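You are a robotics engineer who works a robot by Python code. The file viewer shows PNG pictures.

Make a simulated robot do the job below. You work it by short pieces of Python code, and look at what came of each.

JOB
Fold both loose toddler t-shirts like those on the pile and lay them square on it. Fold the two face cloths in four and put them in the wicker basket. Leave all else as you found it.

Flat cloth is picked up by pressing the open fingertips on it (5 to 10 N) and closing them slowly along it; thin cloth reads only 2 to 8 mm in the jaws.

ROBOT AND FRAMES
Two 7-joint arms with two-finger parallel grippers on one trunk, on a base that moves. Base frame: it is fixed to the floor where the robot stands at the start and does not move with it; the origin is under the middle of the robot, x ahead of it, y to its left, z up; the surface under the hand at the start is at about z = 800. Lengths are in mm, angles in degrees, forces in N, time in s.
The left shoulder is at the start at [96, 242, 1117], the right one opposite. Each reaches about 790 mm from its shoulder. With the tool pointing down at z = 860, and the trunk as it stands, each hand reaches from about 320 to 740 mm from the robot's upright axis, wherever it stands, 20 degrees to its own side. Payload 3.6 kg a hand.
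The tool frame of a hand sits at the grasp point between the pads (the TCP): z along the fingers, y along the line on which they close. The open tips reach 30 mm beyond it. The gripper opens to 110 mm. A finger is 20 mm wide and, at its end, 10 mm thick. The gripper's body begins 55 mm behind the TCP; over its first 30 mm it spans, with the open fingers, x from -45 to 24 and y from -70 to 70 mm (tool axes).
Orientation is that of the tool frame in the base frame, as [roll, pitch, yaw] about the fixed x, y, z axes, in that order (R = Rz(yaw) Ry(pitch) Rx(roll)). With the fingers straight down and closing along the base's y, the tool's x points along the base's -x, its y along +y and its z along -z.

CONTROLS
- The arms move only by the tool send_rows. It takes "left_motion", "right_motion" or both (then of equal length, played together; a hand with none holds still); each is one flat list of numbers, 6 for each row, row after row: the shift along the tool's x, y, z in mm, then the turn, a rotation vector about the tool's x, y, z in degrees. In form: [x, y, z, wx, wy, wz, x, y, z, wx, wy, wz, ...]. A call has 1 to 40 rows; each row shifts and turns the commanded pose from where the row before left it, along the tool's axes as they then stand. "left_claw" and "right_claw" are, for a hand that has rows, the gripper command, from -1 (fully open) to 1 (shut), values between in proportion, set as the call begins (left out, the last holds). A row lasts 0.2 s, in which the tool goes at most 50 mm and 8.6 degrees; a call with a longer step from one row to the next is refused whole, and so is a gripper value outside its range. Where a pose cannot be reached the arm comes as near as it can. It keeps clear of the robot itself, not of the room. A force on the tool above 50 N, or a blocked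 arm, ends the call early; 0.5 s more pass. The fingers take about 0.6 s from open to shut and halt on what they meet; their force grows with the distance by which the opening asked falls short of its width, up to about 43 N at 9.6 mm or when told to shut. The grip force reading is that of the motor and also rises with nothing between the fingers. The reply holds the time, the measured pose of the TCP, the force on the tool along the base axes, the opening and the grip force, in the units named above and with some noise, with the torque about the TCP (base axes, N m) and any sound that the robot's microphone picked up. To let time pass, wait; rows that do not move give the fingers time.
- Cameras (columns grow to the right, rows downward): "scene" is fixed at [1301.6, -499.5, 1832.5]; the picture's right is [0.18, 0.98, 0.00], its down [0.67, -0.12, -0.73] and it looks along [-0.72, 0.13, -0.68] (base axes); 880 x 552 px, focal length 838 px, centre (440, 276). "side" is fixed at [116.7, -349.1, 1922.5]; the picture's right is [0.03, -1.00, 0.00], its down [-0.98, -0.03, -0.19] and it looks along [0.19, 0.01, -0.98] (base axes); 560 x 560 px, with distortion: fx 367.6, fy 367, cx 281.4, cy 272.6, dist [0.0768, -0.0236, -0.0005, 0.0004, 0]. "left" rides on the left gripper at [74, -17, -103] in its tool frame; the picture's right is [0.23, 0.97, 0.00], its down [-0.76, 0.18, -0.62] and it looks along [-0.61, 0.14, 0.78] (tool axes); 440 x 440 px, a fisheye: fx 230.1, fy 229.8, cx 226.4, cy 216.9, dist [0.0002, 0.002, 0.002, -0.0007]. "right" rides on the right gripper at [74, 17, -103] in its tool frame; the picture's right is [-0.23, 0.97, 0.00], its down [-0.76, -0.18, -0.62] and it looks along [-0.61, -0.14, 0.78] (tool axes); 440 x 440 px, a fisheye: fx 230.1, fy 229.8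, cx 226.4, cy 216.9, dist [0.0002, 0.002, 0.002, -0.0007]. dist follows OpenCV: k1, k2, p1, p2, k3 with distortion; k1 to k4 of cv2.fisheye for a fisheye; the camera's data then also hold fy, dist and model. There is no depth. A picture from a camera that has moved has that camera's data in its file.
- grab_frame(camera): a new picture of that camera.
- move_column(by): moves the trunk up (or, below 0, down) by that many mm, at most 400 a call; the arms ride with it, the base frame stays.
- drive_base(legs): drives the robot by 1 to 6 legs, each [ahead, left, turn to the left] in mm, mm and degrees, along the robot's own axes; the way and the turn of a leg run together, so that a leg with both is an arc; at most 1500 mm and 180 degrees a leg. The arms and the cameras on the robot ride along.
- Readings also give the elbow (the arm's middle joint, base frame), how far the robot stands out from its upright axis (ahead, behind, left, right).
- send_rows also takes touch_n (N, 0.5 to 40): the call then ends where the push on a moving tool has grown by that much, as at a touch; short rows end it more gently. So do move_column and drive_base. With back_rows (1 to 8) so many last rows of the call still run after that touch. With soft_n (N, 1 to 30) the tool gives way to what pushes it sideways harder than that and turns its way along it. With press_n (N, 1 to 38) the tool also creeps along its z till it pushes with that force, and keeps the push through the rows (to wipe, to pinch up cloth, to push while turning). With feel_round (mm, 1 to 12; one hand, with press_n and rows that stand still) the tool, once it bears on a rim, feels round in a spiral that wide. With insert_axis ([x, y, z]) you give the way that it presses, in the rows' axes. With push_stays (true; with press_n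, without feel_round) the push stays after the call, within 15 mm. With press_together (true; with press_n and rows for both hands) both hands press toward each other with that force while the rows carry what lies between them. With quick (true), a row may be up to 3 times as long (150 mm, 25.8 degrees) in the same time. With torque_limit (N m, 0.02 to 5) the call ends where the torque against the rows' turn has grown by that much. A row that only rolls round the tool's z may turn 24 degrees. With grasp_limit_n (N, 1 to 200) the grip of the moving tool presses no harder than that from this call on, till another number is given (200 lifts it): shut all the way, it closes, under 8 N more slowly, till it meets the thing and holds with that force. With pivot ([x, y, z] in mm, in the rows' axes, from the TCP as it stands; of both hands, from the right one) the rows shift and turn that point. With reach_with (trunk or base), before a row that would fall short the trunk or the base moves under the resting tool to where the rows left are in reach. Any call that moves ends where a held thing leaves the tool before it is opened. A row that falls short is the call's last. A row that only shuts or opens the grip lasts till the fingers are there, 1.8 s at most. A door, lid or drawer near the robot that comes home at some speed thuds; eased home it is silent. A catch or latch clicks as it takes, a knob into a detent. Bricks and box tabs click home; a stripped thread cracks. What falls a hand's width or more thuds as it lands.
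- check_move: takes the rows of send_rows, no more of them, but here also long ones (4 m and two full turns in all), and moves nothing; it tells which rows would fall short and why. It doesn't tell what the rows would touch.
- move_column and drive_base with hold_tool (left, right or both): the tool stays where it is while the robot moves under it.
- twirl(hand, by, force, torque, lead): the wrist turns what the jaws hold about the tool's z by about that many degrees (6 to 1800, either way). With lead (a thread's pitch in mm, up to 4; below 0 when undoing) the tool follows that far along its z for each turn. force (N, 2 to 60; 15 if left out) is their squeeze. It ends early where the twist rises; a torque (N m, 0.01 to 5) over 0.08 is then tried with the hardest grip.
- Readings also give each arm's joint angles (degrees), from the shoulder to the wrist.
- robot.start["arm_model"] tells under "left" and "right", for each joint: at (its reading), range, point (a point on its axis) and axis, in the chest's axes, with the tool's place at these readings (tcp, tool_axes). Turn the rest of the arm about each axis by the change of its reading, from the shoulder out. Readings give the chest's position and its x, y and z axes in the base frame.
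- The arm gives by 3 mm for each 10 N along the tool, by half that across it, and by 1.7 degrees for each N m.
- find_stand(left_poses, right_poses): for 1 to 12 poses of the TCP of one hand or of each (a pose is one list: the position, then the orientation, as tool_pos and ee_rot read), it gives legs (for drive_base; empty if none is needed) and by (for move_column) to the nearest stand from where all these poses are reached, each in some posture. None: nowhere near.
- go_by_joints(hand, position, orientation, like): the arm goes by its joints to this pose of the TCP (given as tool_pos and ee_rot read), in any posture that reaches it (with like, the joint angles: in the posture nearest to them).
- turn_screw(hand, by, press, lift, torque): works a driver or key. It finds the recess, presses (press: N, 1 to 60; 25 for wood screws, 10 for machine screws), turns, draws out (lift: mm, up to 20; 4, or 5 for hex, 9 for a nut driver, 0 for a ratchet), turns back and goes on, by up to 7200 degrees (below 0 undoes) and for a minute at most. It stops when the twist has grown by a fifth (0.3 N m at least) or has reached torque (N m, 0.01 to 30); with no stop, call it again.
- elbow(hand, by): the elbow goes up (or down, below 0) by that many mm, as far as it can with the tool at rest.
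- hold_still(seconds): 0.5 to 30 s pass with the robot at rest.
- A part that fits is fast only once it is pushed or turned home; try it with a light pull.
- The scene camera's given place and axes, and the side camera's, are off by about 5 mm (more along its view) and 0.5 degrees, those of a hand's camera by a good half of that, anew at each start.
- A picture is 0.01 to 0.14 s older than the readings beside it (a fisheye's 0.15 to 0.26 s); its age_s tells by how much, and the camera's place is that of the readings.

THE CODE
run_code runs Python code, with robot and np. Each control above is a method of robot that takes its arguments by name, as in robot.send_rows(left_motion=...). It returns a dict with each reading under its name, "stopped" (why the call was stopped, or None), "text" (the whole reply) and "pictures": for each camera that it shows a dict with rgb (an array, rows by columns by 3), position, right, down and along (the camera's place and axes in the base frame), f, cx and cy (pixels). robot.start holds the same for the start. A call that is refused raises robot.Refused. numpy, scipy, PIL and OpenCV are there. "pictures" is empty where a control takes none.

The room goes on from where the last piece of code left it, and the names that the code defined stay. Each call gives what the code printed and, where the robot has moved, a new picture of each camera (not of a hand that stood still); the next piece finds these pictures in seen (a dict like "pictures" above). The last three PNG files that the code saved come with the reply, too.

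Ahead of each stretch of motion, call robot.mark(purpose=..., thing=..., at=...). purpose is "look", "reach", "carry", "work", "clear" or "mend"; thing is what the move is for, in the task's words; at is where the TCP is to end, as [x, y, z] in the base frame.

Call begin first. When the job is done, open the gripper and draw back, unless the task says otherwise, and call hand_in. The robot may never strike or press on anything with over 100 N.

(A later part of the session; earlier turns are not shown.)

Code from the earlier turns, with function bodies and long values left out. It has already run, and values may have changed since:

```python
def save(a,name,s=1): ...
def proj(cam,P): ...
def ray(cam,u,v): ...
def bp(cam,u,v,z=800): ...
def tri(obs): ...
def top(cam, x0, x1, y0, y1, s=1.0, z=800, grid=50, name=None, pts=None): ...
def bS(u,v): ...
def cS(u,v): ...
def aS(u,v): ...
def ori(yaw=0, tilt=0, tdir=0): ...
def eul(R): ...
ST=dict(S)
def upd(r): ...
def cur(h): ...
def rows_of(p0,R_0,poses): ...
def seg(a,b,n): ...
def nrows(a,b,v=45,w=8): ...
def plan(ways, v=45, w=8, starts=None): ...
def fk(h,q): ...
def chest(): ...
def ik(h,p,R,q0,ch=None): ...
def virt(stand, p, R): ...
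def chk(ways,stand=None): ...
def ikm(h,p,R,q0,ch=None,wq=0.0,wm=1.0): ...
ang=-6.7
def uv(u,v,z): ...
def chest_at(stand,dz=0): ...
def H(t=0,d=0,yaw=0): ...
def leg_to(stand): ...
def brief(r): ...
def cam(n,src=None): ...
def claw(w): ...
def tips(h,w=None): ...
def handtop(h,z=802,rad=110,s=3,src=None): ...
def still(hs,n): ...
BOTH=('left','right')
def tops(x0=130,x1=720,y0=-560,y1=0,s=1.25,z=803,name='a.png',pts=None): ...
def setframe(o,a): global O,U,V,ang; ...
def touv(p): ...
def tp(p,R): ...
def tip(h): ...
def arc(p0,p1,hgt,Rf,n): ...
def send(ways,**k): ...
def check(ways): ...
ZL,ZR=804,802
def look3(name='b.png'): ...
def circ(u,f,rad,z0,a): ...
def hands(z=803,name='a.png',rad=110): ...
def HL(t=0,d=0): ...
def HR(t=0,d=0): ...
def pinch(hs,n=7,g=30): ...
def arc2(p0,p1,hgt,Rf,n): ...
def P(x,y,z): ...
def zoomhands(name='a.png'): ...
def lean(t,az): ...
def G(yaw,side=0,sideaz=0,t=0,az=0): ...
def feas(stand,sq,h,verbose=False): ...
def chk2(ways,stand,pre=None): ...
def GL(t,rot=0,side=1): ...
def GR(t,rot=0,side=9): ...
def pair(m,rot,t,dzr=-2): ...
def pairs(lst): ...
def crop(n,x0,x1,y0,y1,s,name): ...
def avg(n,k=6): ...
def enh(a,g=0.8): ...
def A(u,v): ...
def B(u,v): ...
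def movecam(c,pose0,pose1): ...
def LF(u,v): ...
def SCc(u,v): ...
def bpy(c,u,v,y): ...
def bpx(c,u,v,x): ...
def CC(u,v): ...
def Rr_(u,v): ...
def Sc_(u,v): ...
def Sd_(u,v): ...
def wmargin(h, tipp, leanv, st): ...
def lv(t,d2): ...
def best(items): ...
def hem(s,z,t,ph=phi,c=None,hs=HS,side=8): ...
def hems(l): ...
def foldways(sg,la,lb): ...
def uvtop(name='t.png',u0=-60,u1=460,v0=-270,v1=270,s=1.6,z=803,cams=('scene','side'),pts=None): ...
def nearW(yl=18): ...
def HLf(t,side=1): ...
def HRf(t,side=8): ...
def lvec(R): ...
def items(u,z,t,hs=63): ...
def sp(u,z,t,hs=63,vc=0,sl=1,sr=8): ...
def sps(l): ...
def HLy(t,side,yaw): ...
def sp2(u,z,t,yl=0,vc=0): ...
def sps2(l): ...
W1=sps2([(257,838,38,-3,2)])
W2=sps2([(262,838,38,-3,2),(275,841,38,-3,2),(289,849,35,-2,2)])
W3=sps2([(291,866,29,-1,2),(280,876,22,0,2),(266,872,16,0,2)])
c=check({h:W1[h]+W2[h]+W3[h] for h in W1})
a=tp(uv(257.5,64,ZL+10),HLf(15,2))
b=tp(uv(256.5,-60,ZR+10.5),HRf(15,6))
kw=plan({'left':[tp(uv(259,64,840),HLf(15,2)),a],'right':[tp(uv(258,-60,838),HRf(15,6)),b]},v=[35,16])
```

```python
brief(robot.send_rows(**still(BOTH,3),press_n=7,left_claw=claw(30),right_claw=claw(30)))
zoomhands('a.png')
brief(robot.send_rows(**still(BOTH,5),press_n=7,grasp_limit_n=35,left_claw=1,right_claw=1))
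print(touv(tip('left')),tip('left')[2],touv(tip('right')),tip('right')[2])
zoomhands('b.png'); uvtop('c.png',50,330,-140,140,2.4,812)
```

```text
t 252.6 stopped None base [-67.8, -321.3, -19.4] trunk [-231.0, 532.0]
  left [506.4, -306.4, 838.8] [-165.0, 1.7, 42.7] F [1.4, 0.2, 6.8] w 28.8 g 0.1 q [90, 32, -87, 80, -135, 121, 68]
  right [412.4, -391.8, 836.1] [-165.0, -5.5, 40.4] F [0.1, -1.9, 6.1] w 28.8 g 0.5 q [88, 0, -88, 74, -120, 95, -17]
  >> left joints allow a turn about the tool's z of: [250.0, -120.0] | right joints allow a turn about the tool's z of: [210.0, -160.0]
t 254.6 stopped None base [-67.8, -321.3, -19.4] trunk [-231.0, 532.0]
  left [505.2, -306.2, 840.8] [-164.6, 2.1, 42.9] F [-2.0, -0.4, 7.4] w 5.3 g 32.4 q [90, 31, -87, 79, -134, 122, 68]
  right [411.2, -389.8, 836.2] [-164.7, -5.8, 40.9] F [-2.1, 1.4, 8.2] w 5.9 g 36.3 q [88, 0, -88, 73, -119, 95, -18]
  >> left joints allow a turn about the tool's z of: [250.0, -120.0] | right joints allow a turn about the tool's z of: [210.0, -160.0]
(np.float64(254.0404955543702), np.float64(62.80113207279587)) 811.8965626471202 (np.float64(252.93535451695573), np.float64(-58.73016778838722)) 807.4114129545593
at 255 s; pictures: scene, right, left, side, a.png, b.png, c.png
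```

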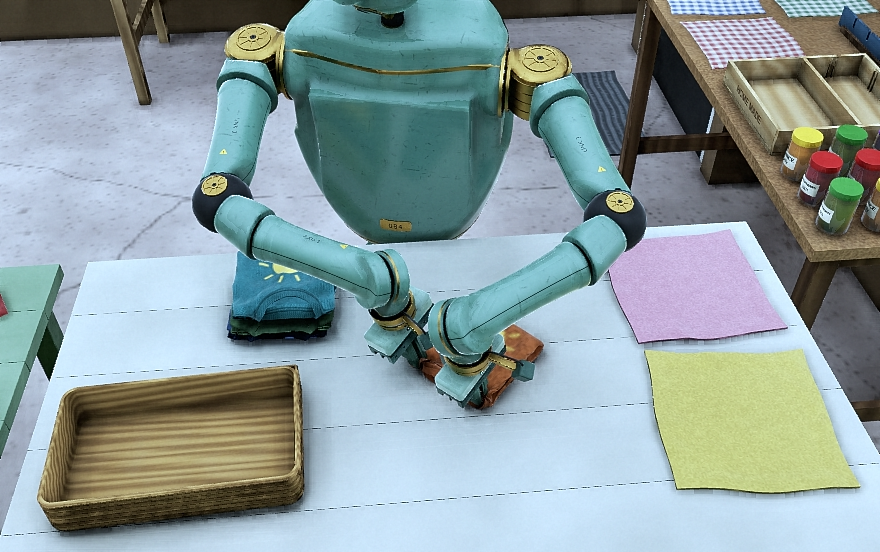

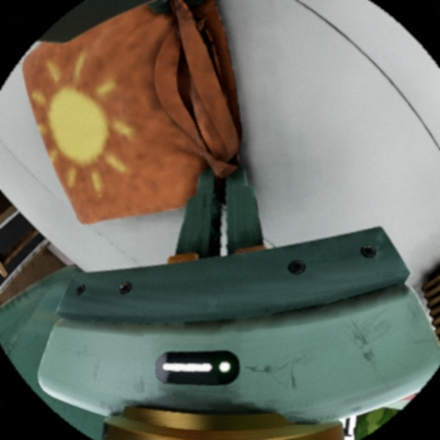

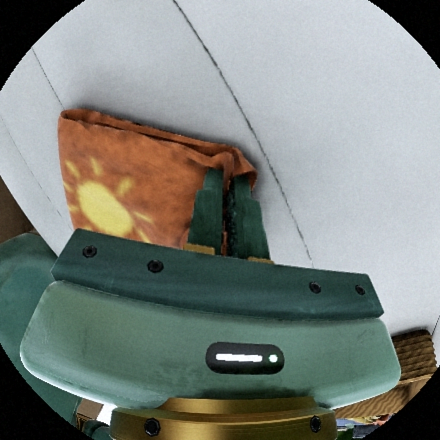

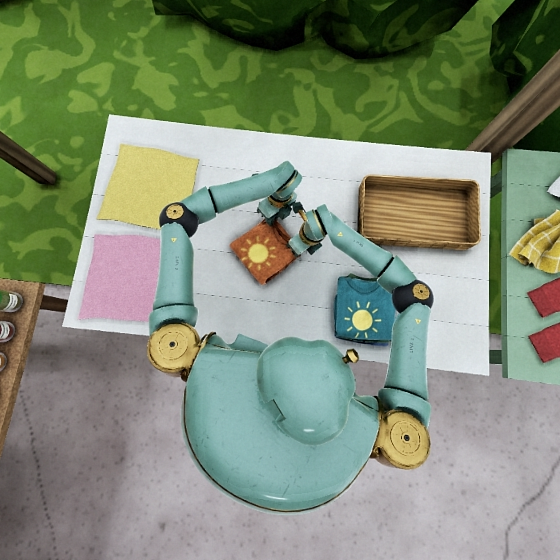

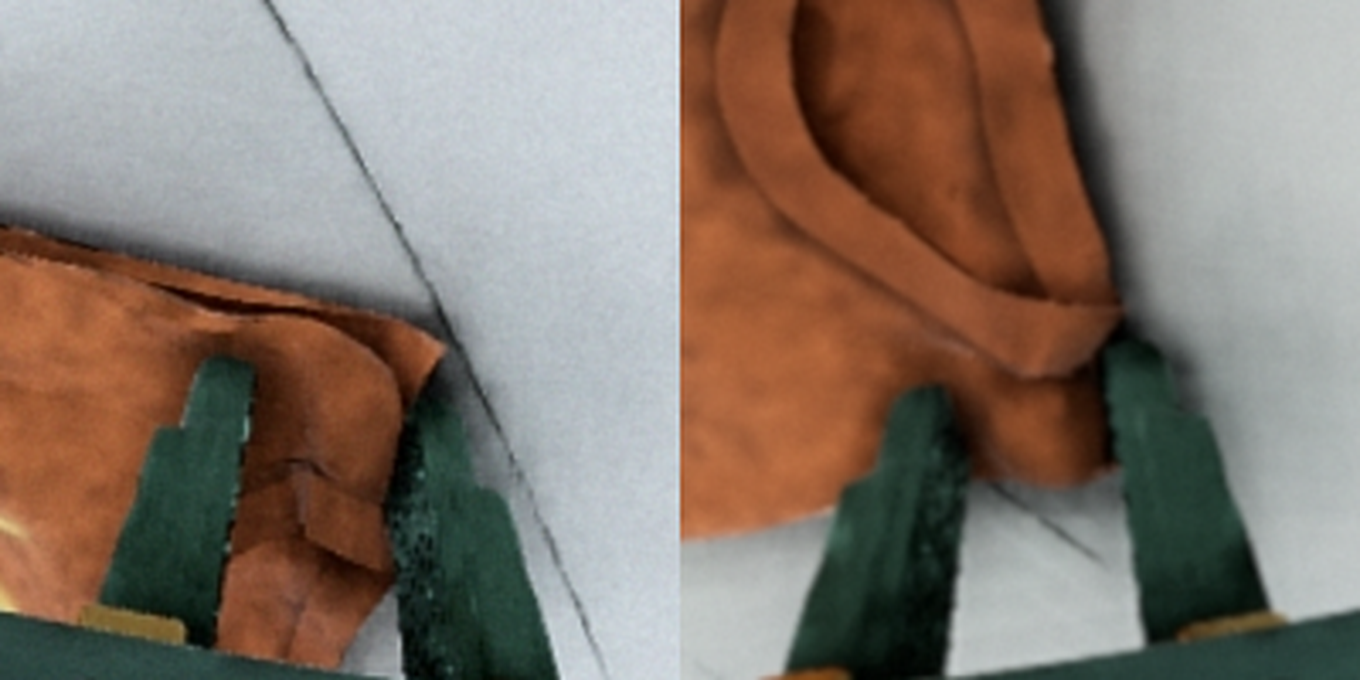

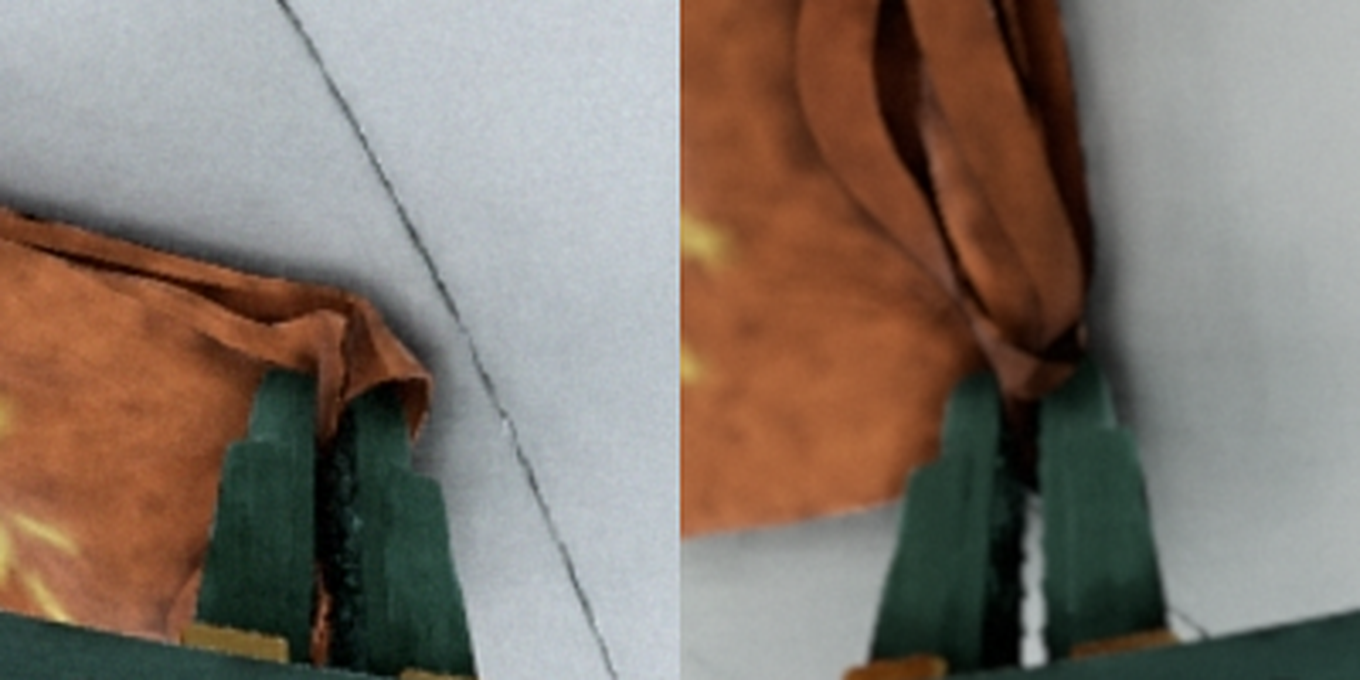

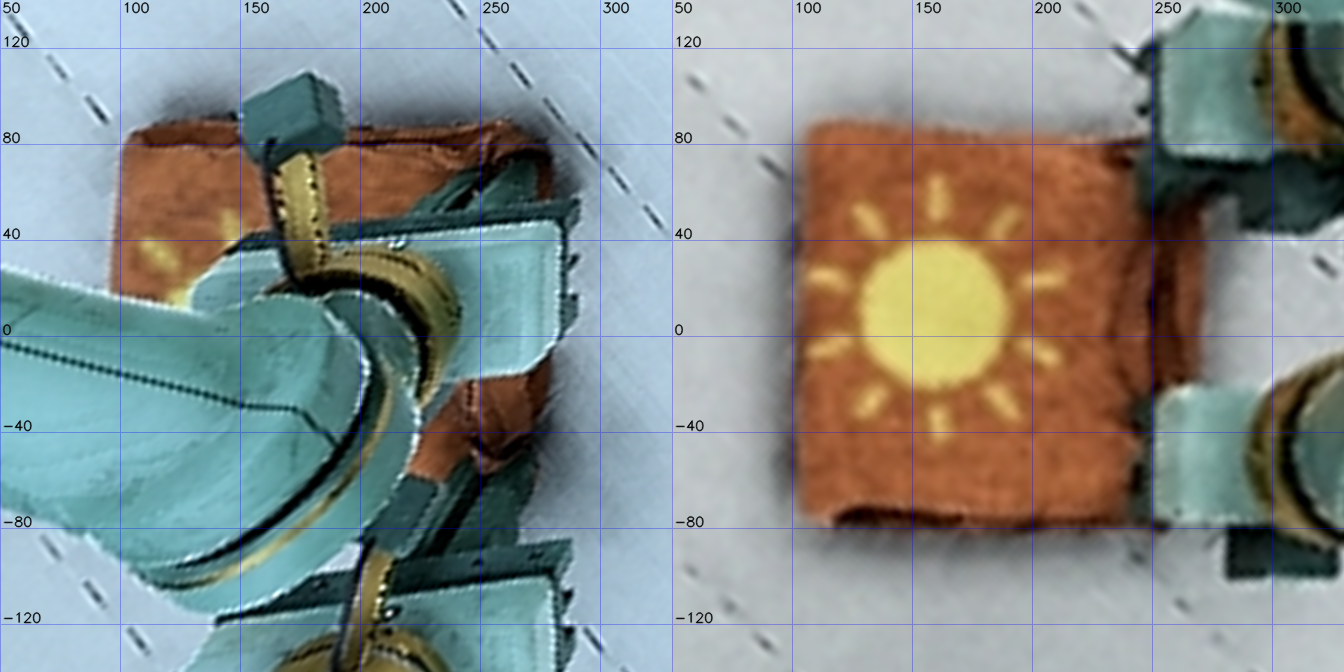

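```python
def cp(u,z,t): return tp(uv(u+0.5,63,z+1),HLf(t,2)),tp(uv(u-0.5,-59,z-1),HRf(t,6))
def cps(l): pp=[cp(*a) for a in l]; return {'left':[a for a,b in pp],'right':[b for a,b in pp]}
robot.mark(purpose='carry',thing='folded orange t-shirt',at=[288,-588,915])
send(cps([(253,822,15),(251,840,16),(246,860,17)]))
zoomhands('b.png'); crop('scene',330,580,270,450,4.5,'c.png')
```

```text
t 256.6 stopped None base [-67.8, -321.3, -19.4] trunk [-231.0, 532.0]
  left [502.5, -300.8, 885.8] [-163.5, 1.9, 42.5] F [0.2, -0.7, -0.1] w 5.3 g 31.4 q [96, 33, -89, 83, -133, 128, 66]
  right [408.4, -386.2, 883.3] [-163.1, -5.5, 40.3] F [-0.3, 0.7, -0.1] w 5.3 g 34.9 q [92, 1, -85, 76, -116, 99, -17]
  >> left joints allow a turn about the tool's z of: [240.0, -120.0] | right joints allow a turn about the tool's z of: [210.0, -160.0]
at 257 s; pictures: scene, right, left, side, b.png, c.png
```

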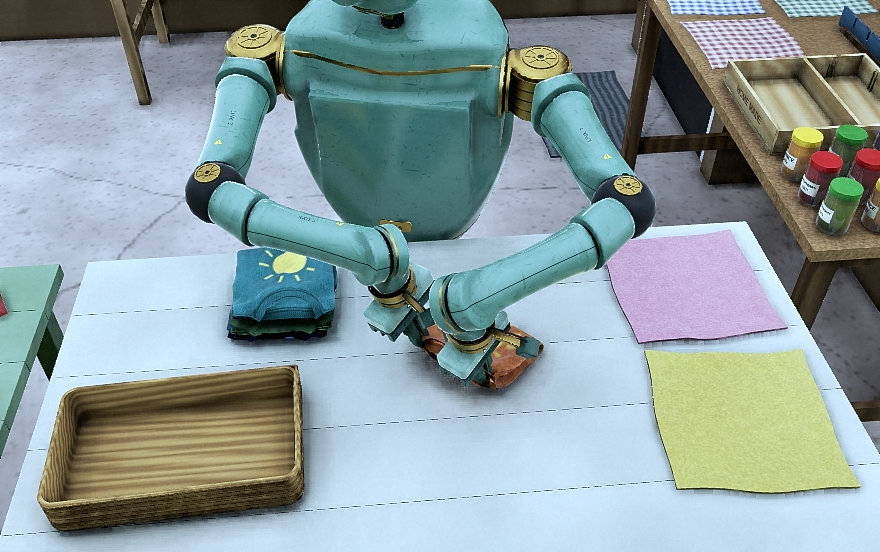

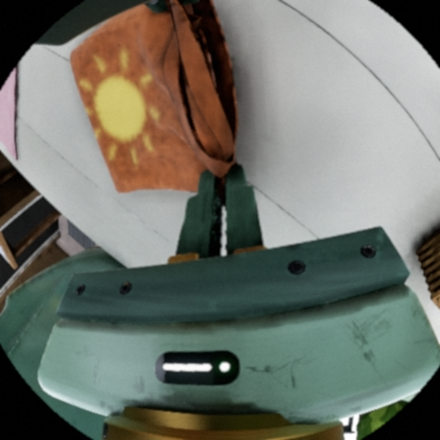

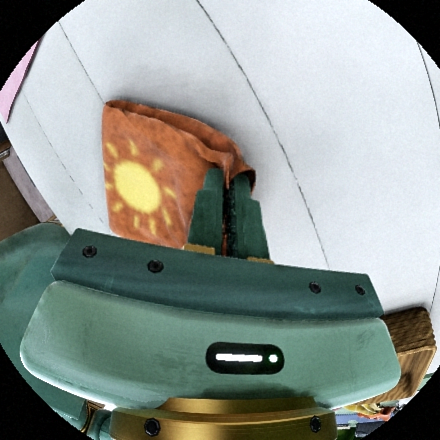

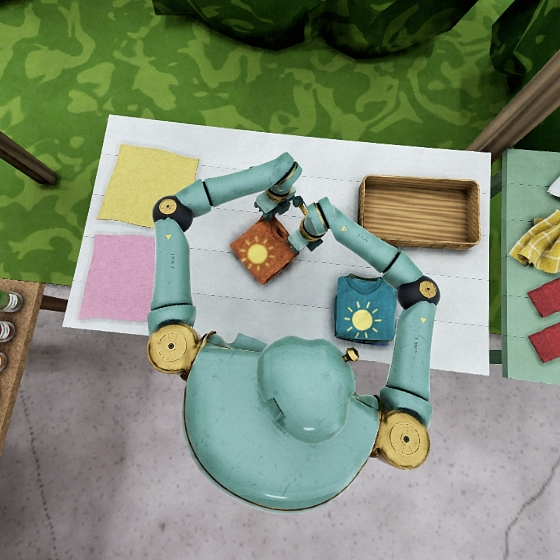

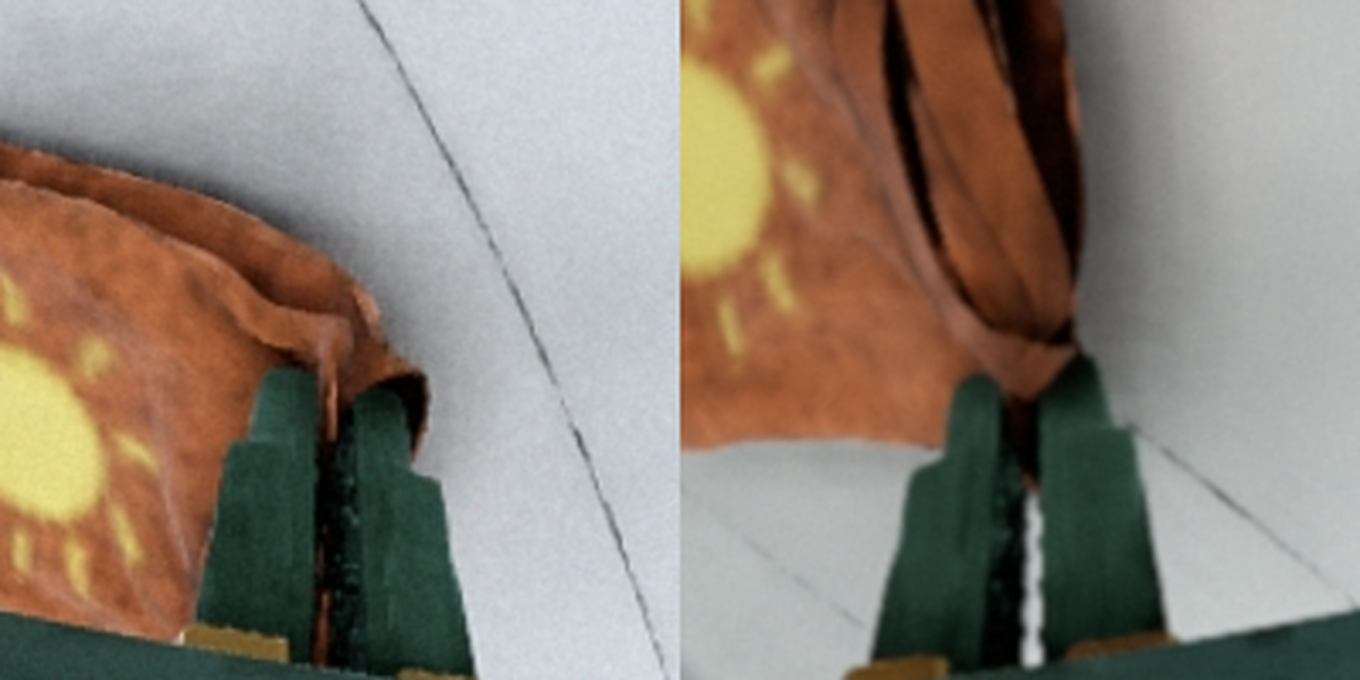

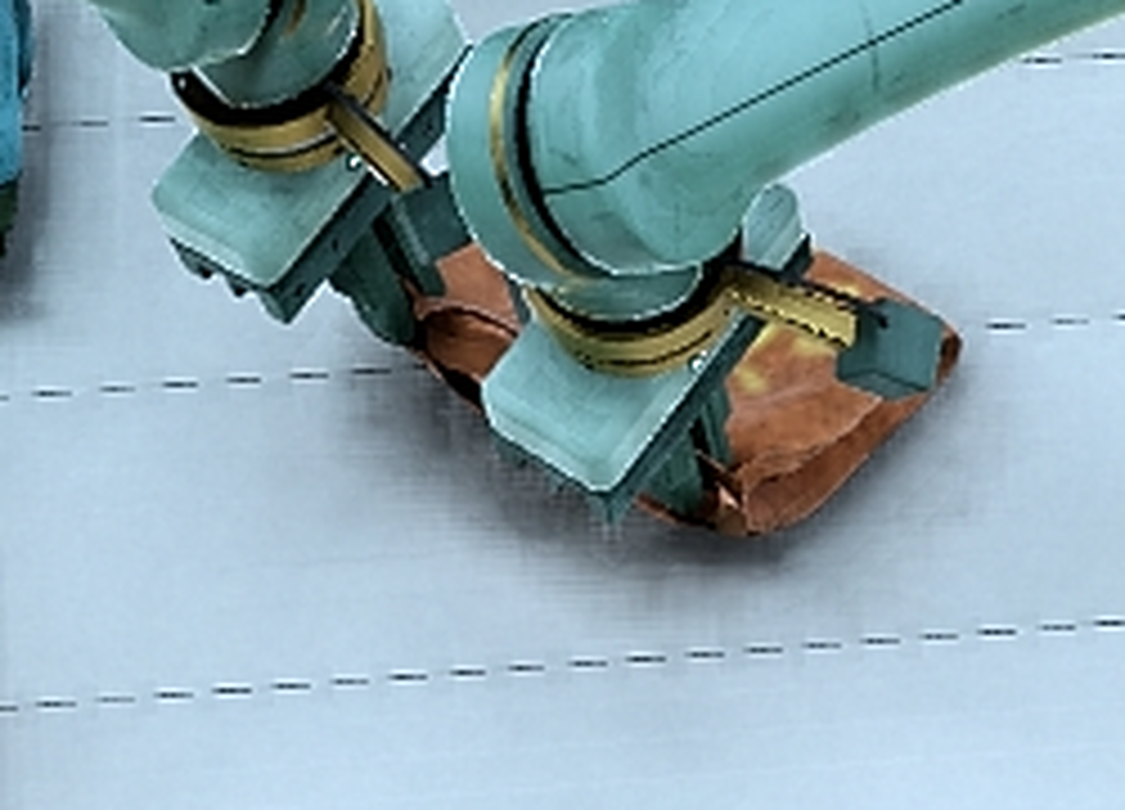

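```python
def car(m,az,t):
    # m: mid tips; az: azimuth of neck direction
    vv=np.array([-np.sin(np.radians(az)),np.cos(np.radians(az)),0]); uu=np.array([np.cos(np.radians(az)),np.sin(np.radians(az)),0]); m=np.array(m,float); A=az+90
    return tp(m+61*vv+0.5*uu+[0,0,1],G(180+A,2,A,t,az)),tp(m-61*vv-0.5*uu-[0,0,1],G(180+A,6,A+180,t,az))
def cars(l): pp=[car(*a) for a in l]; return {'left':[a for a,b in pp],'right':[b for a,b in pp]}
S3=(-180,-566,-2.2); az0=ang-90
hov=car((180,-582,1055),-5,15); vh=[virt(S3,*x) for x in hov]
up=cars([(uv(234,2,892),az0,17),(uv(214,2,925),az0,17),(uv(192,2,958),az0,16),(uv(172,0,990),az0+3,15)])
ways={'left':up['left']+[vh[0]],'right':up['right']+[vh[1]]}
print(np.round(up['left'][-1][0]),np.round(vh[0][0]),np.round(vh[1][0]))
kw=plan(ways,v=42,w=5); print(len(kw['left_motion'])//6,robot.check_move(**kw)['text'])
yy=lambda x:-581-0.0875*(x-173)
lay=[((182,yy(182),1016),-5,15)]+[((148+143*np.cos(np.radians(a)),yy(148+143*np.cos(np.radians(a))),872+143*np.sin(np.radians(a))),-5,15+23*(68-a)/62) for a in (68,56,44,32,20,6)]+[((340,yy(340),945),-5,25)]
print(chk2(cars(lay),S3,ways))
```

```text
[ 447. -244. 1020.] [ 302. -389. 1085.] [ 254. -505. 1083.]
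10 every row is in reach
every row is in reach
at 257 s; pictures: scene, side
```

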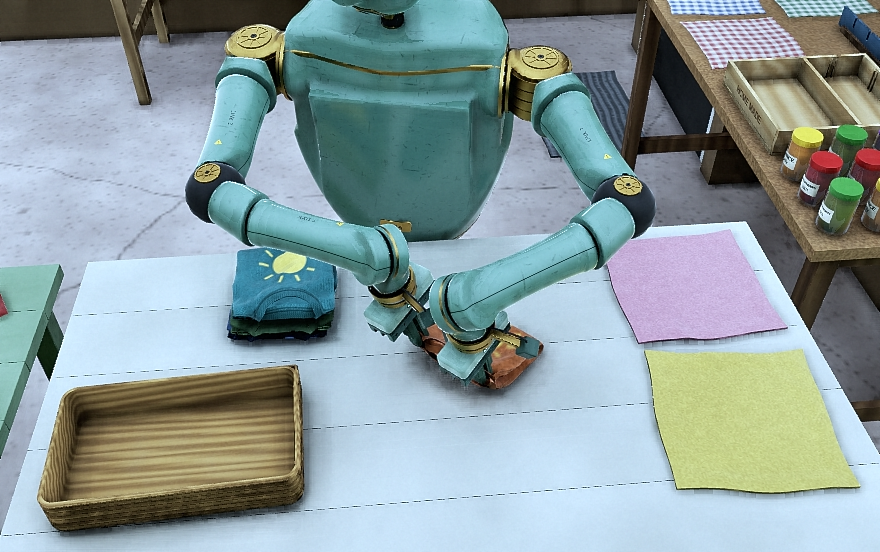

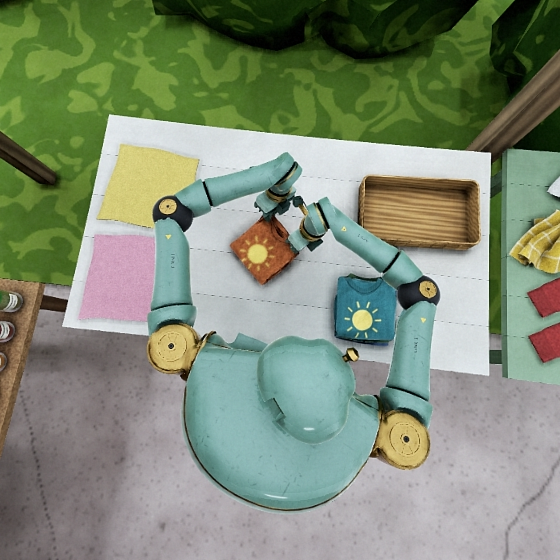

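```python
up=cars([(uv(236,2,892),az0,17),(uv(220,2,925),az0,17),(uv(204,0,958),az0,16),(uv(194,-12,990),az0+3,15),(uv(194,-45,1016),az0+7,15)])
ways={'left':up['left']+[vh[0]],'right':up['right']+[vh[1]]}
kw=plan(ways,v=[48]*5+[36],w=5); c=robot.check_move(**kw)['text']; print(c)
if c.startswith('every'):
    r=brief(robot.send_rows(**kw))
    crop('scene',250,520,120,400,3.5,'a.png')
    if not r['stopped'] and min(ST['left_width'],ST['right_width'])>3:
        crop('scene',250,520,120,400,3.5,'a.png'); zoomhands('b.png')
```

```text
every row is in reach
t 259.2 stopped None base [-67.8, -321.3, -19.4] trunk [-231.0, 532.0]
  left [302.5, -389.4, 1085.5] [-164.5, 1.9, 68.3] F [-0.7, -0.8, -0.9] w 5.0 g 30.5 q [107, 20, -66, 107, -117, 143, 127]
  right [252.2, -505.5, 1083.2] [-164.8, -6.1, 65.8] F [-0.3, 0.9, -0.3] w 5.3 g 35.1 q [113, 28, -73, 113, -99, 122, -36]
  >> left joints allow a turn about the tool's z of: [300.0, -50.0] | right joints allow a turn about the tool's z of: [220.0, -130.0]
at 260 s; pictures: scene, right, left, side, a.png, b.png
```

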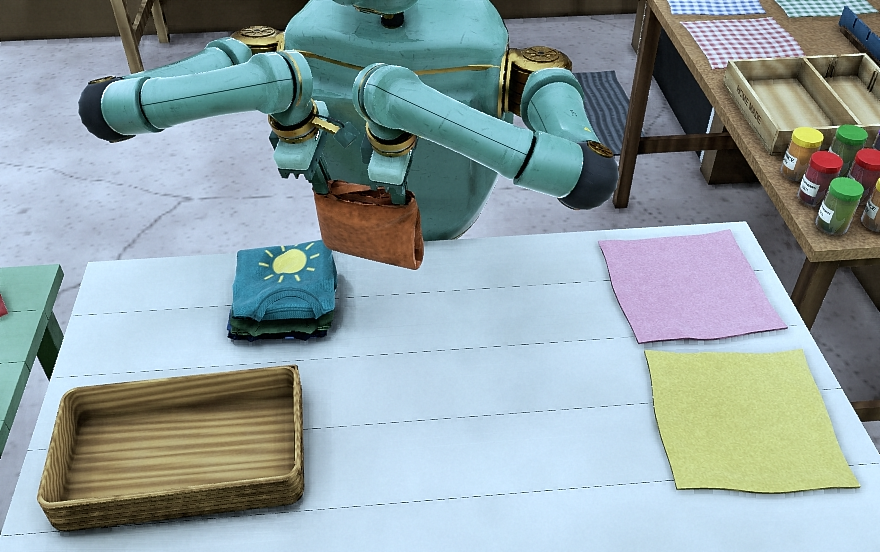

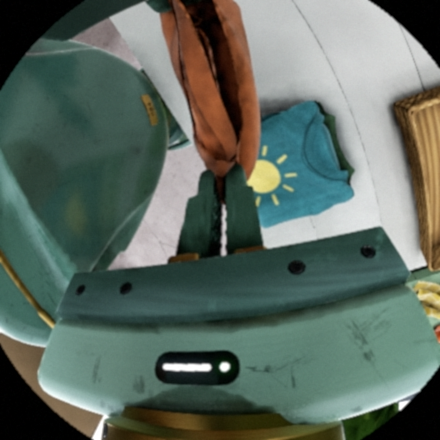

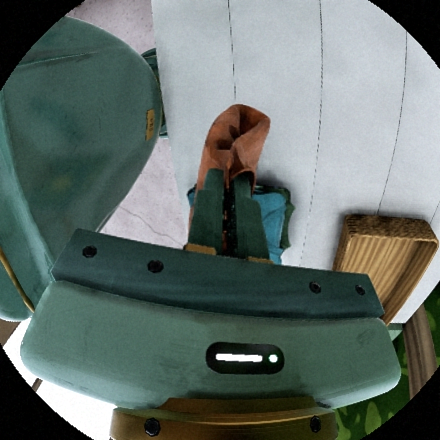

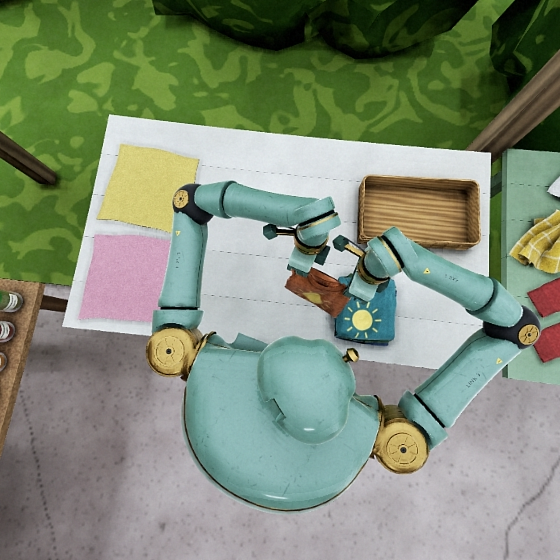

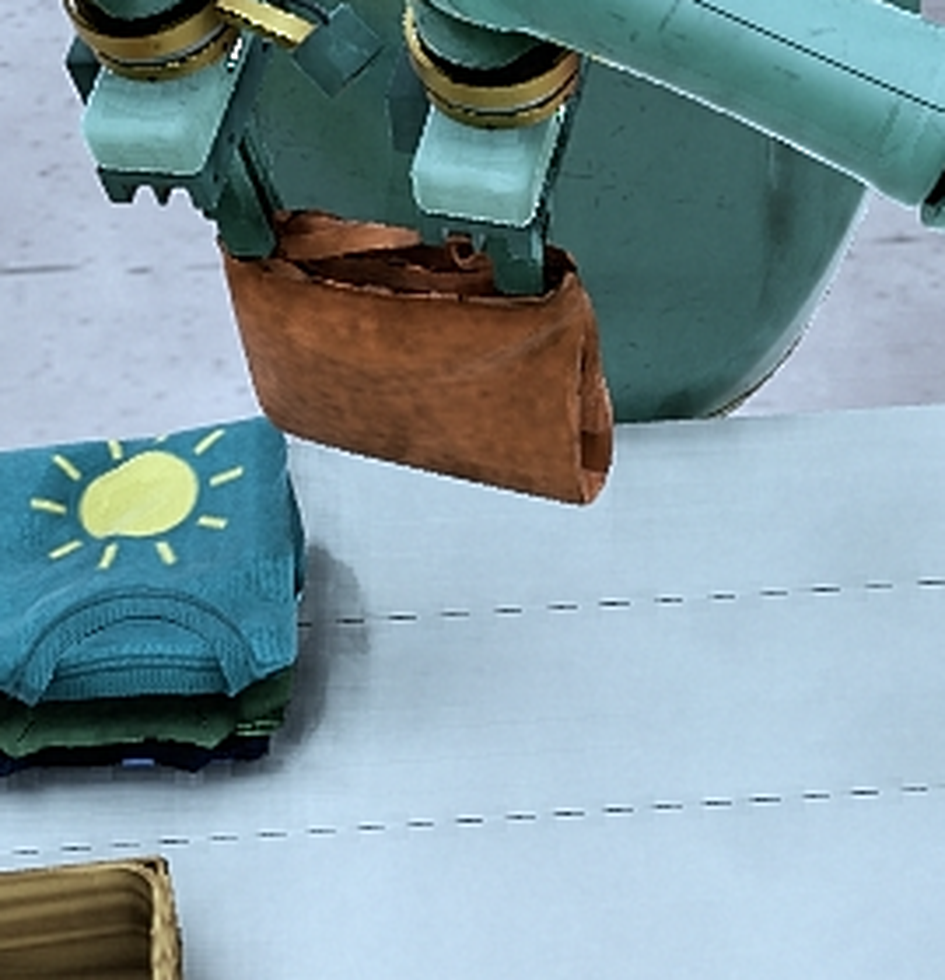

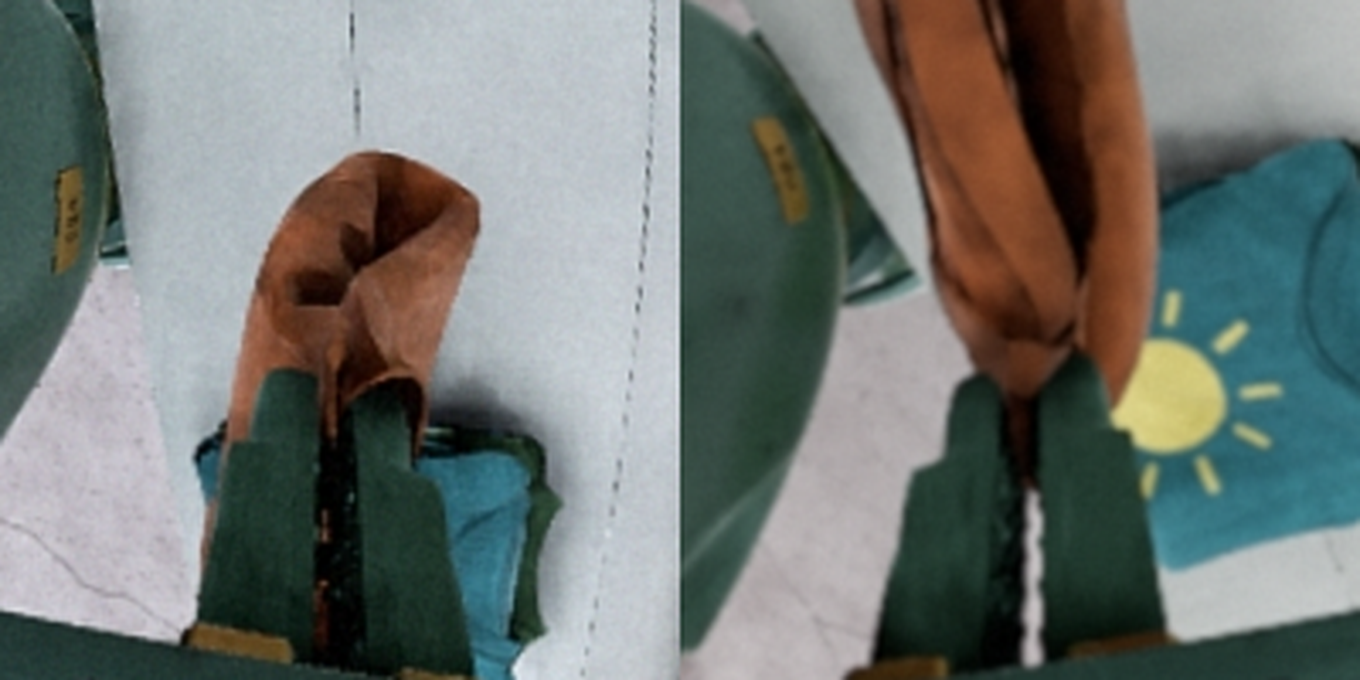

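```python
brief(robot.drive_base(legs=[leg_to(S3)]))
cs=cam('scene'); cd=cam('side')
save(cs['rgb'][130:350,180:400],'a.png',5); save(cd['rgb'][260:380,320:440],'b.png',8)
print(tip('left'),tip('right'))
```

```text
t 264.4 stopped None base [-178.6, -571.4, -1.8] trunk [-232.0, 531.0]
  left [194.7, -522.2, 1085.4] [-164.4, 2.0, 85.6] F [-0.2, -0.3, -0.7] w 5.0 g 31.5 q [107, 20, -66, 107, -117, 143, 127]
  right [181.9, -647.3, 1082.6] [-164.8, -6.0, 83.5] F [-0.7, 0.3, -0.3] w 5.3 g 34.2 q [113, 28, -73, 113, -99, 122, -36]
[ 186.57881784 -522.58650659 1056.52272497] [ 174.42745633 -643.40288207 1053.80809901]
at 264 s; pictures: scene, right, left, side, a.png, b.png
```

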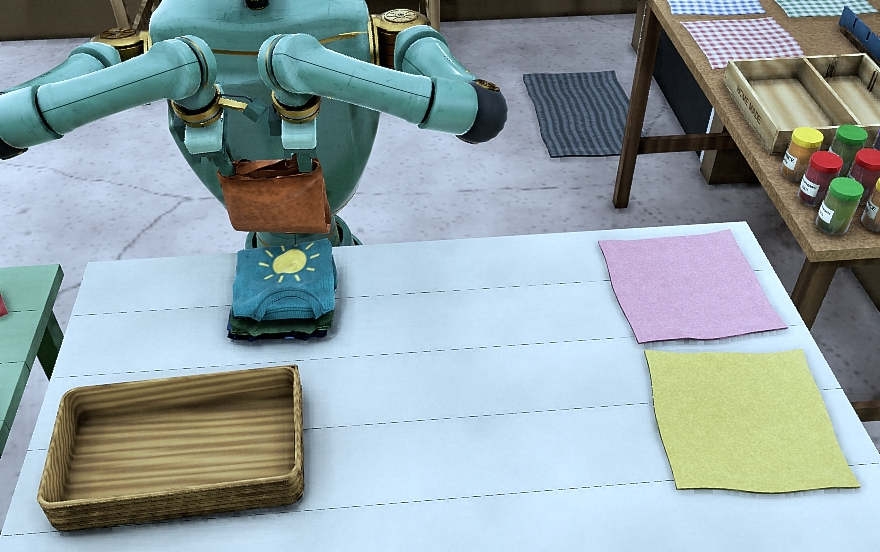

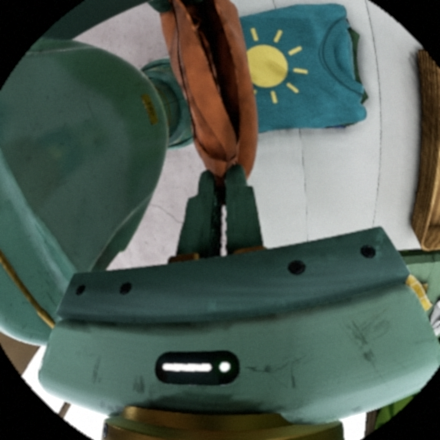

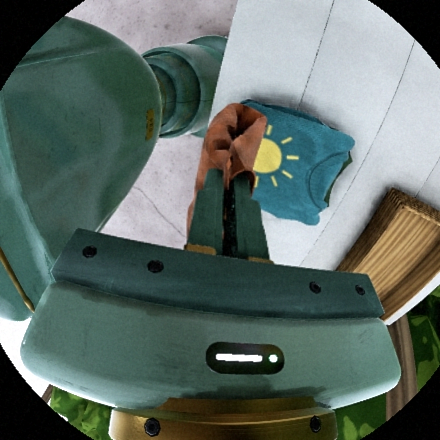

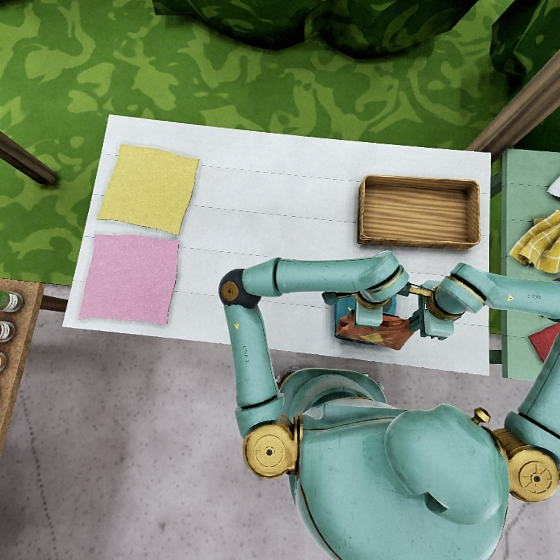

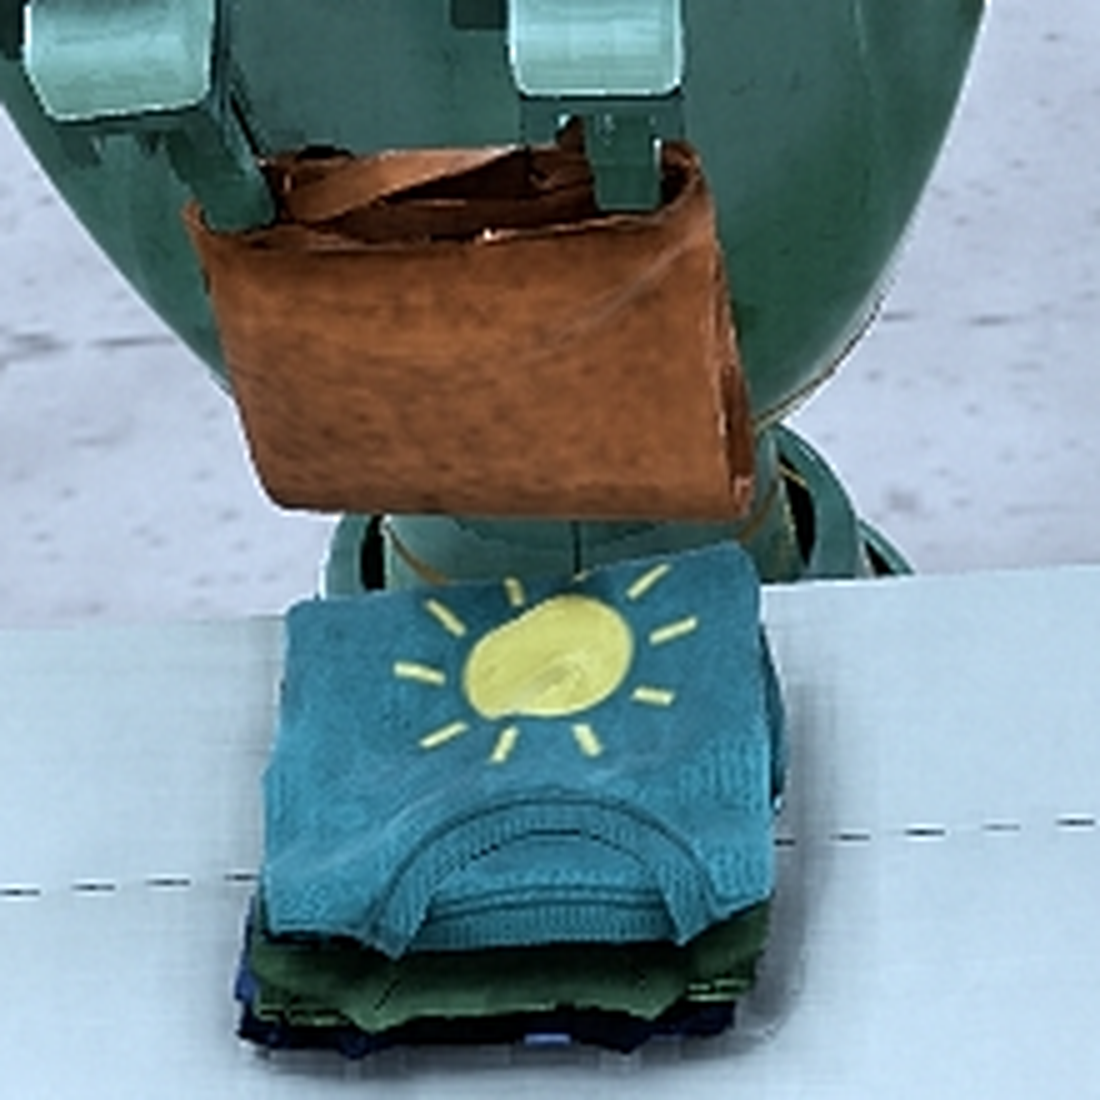

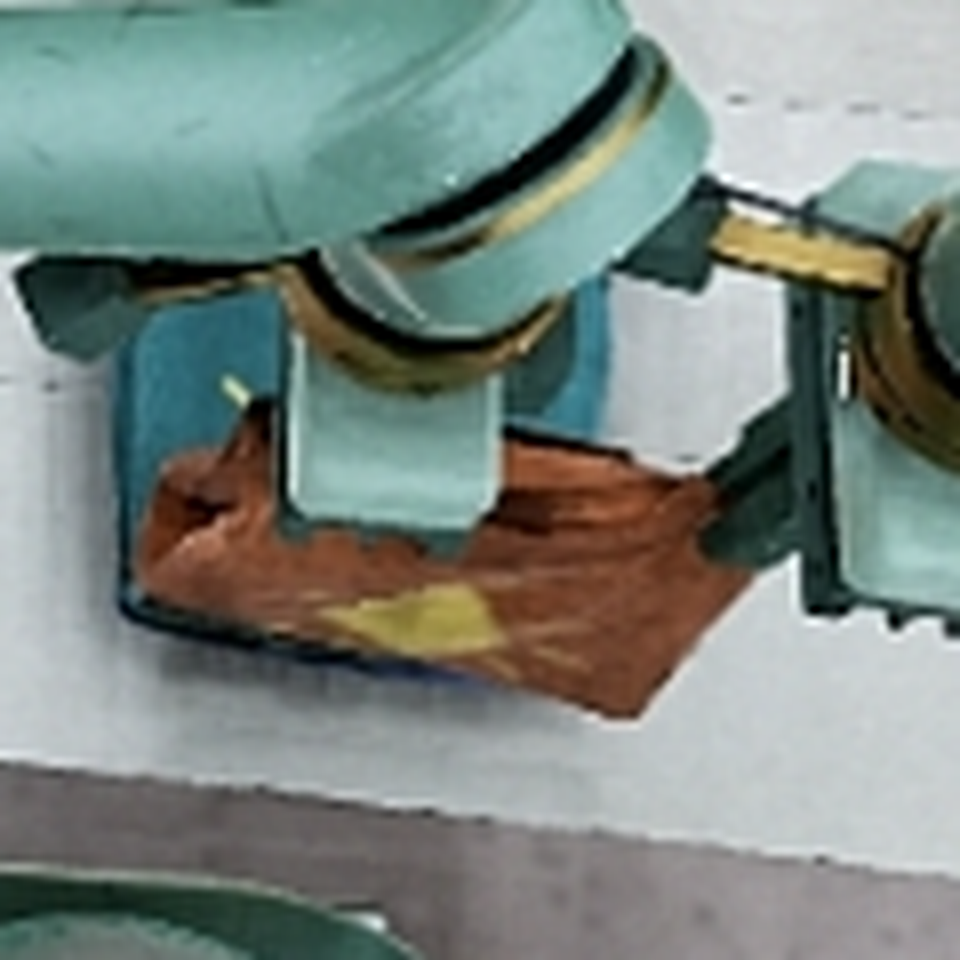

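```python
S=lambda x,y:(cs,180+x/5-0.5,130+y/5-0.5); D=lambda x,y:(cd,320+x/8-0.5,260+y/8-0.5)
print('left bottom',tri([S(742,512),D(140,580)]))
print('right bottom',tri([S(278,503),D(630,712)]))
# blue pile, from the stored earlier side picture is hidden; use hand camera + scene for the sun and corners
cr=cam('right'); cl=cam('left')
save(np.hstack([cr['rgb'][0:150,230:380],cl['rgb'][85:235,225:375]]),'c.png',5)
```

```text
left bottom (array([ 157.79726854, -502.12245836,  889.82990356]), [0.5, 0.5])
right bottom (array([ 120.15039928, -665.68005837,  887.6221408 ]), [2.5, 2.5])
at 266 s; pictures: c.png
```

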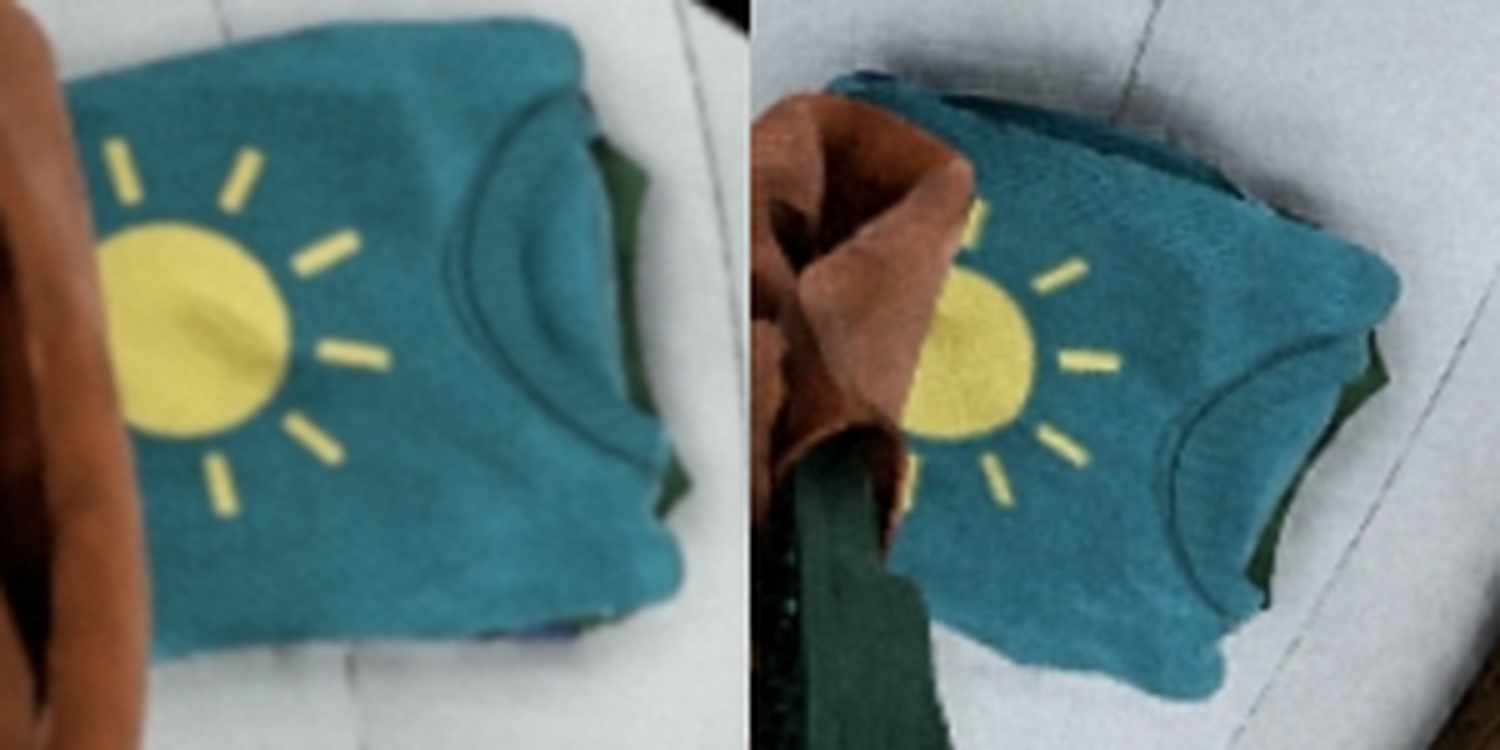

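```python
def ap(a,r): return 143+r*np.cos(np.radians(a)),864+r*np.sin(np.radians(a))
l1=[((184,-580,1046),-1,15),((188,-577,1036),2,15),((191,-577,1025),2,16)]
for a,r,az,t,y in [(64,162,1,19,-580),(53,158,-1,23,-583),(42,155,-3,27,-586)]:
    x,z=ap(a,r); l1.append(((x,y,z),az,t))
l2=[]
for a,r,az,t,y in [(31,153,-4,31,-589),(20,151.5,-4.5,35,-591),(12,151,-4.5,38,-592)]:
    x,z=ap(a,r); l2.append(((x,y,z),az,t))
c=check(cars(l1+l2)); print(c)
if c.startswith('every'):
    send(cars(l1))
    cs=cam('scene'); cd=cam('side')
    save(cs['rgb'][130:350,180:400],'a.png',5); tops(100,380,-720,-460,3,866,'b.png'); save(np.hstack([cam('left')['rgb'],cam('right')['rgb']]),'c.png',1.8)
```

```text
every row is in reach
t 267.6 stopped None base [-178.6, -571.5, -1.8] trunk [-232.0, 531.0]
  left [276.1, -525.5, 995.4] [-153.0, 1.9, 88.0] F [0.3, -0.4, -0.5] w 5.0 g 30.9 q [101, 18, -79, 86, -118, 138, 110]
  right [267.6, -651.8, 993.2] [-153.0, -5.2, 84.3] F [-0.6, -0.2, -0.4] w 5.3 g 34.4 q [106, 24, -87, 90, -101, 122, -60]
  >> left joints allow a turn about the tool's z of: [280.0, -80.0] | right joints allow a turn about the tool's z of: [250.0, -110.0]
at 269 s; pictures: scene, right, left, side, a.png, b.png, c.png
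```

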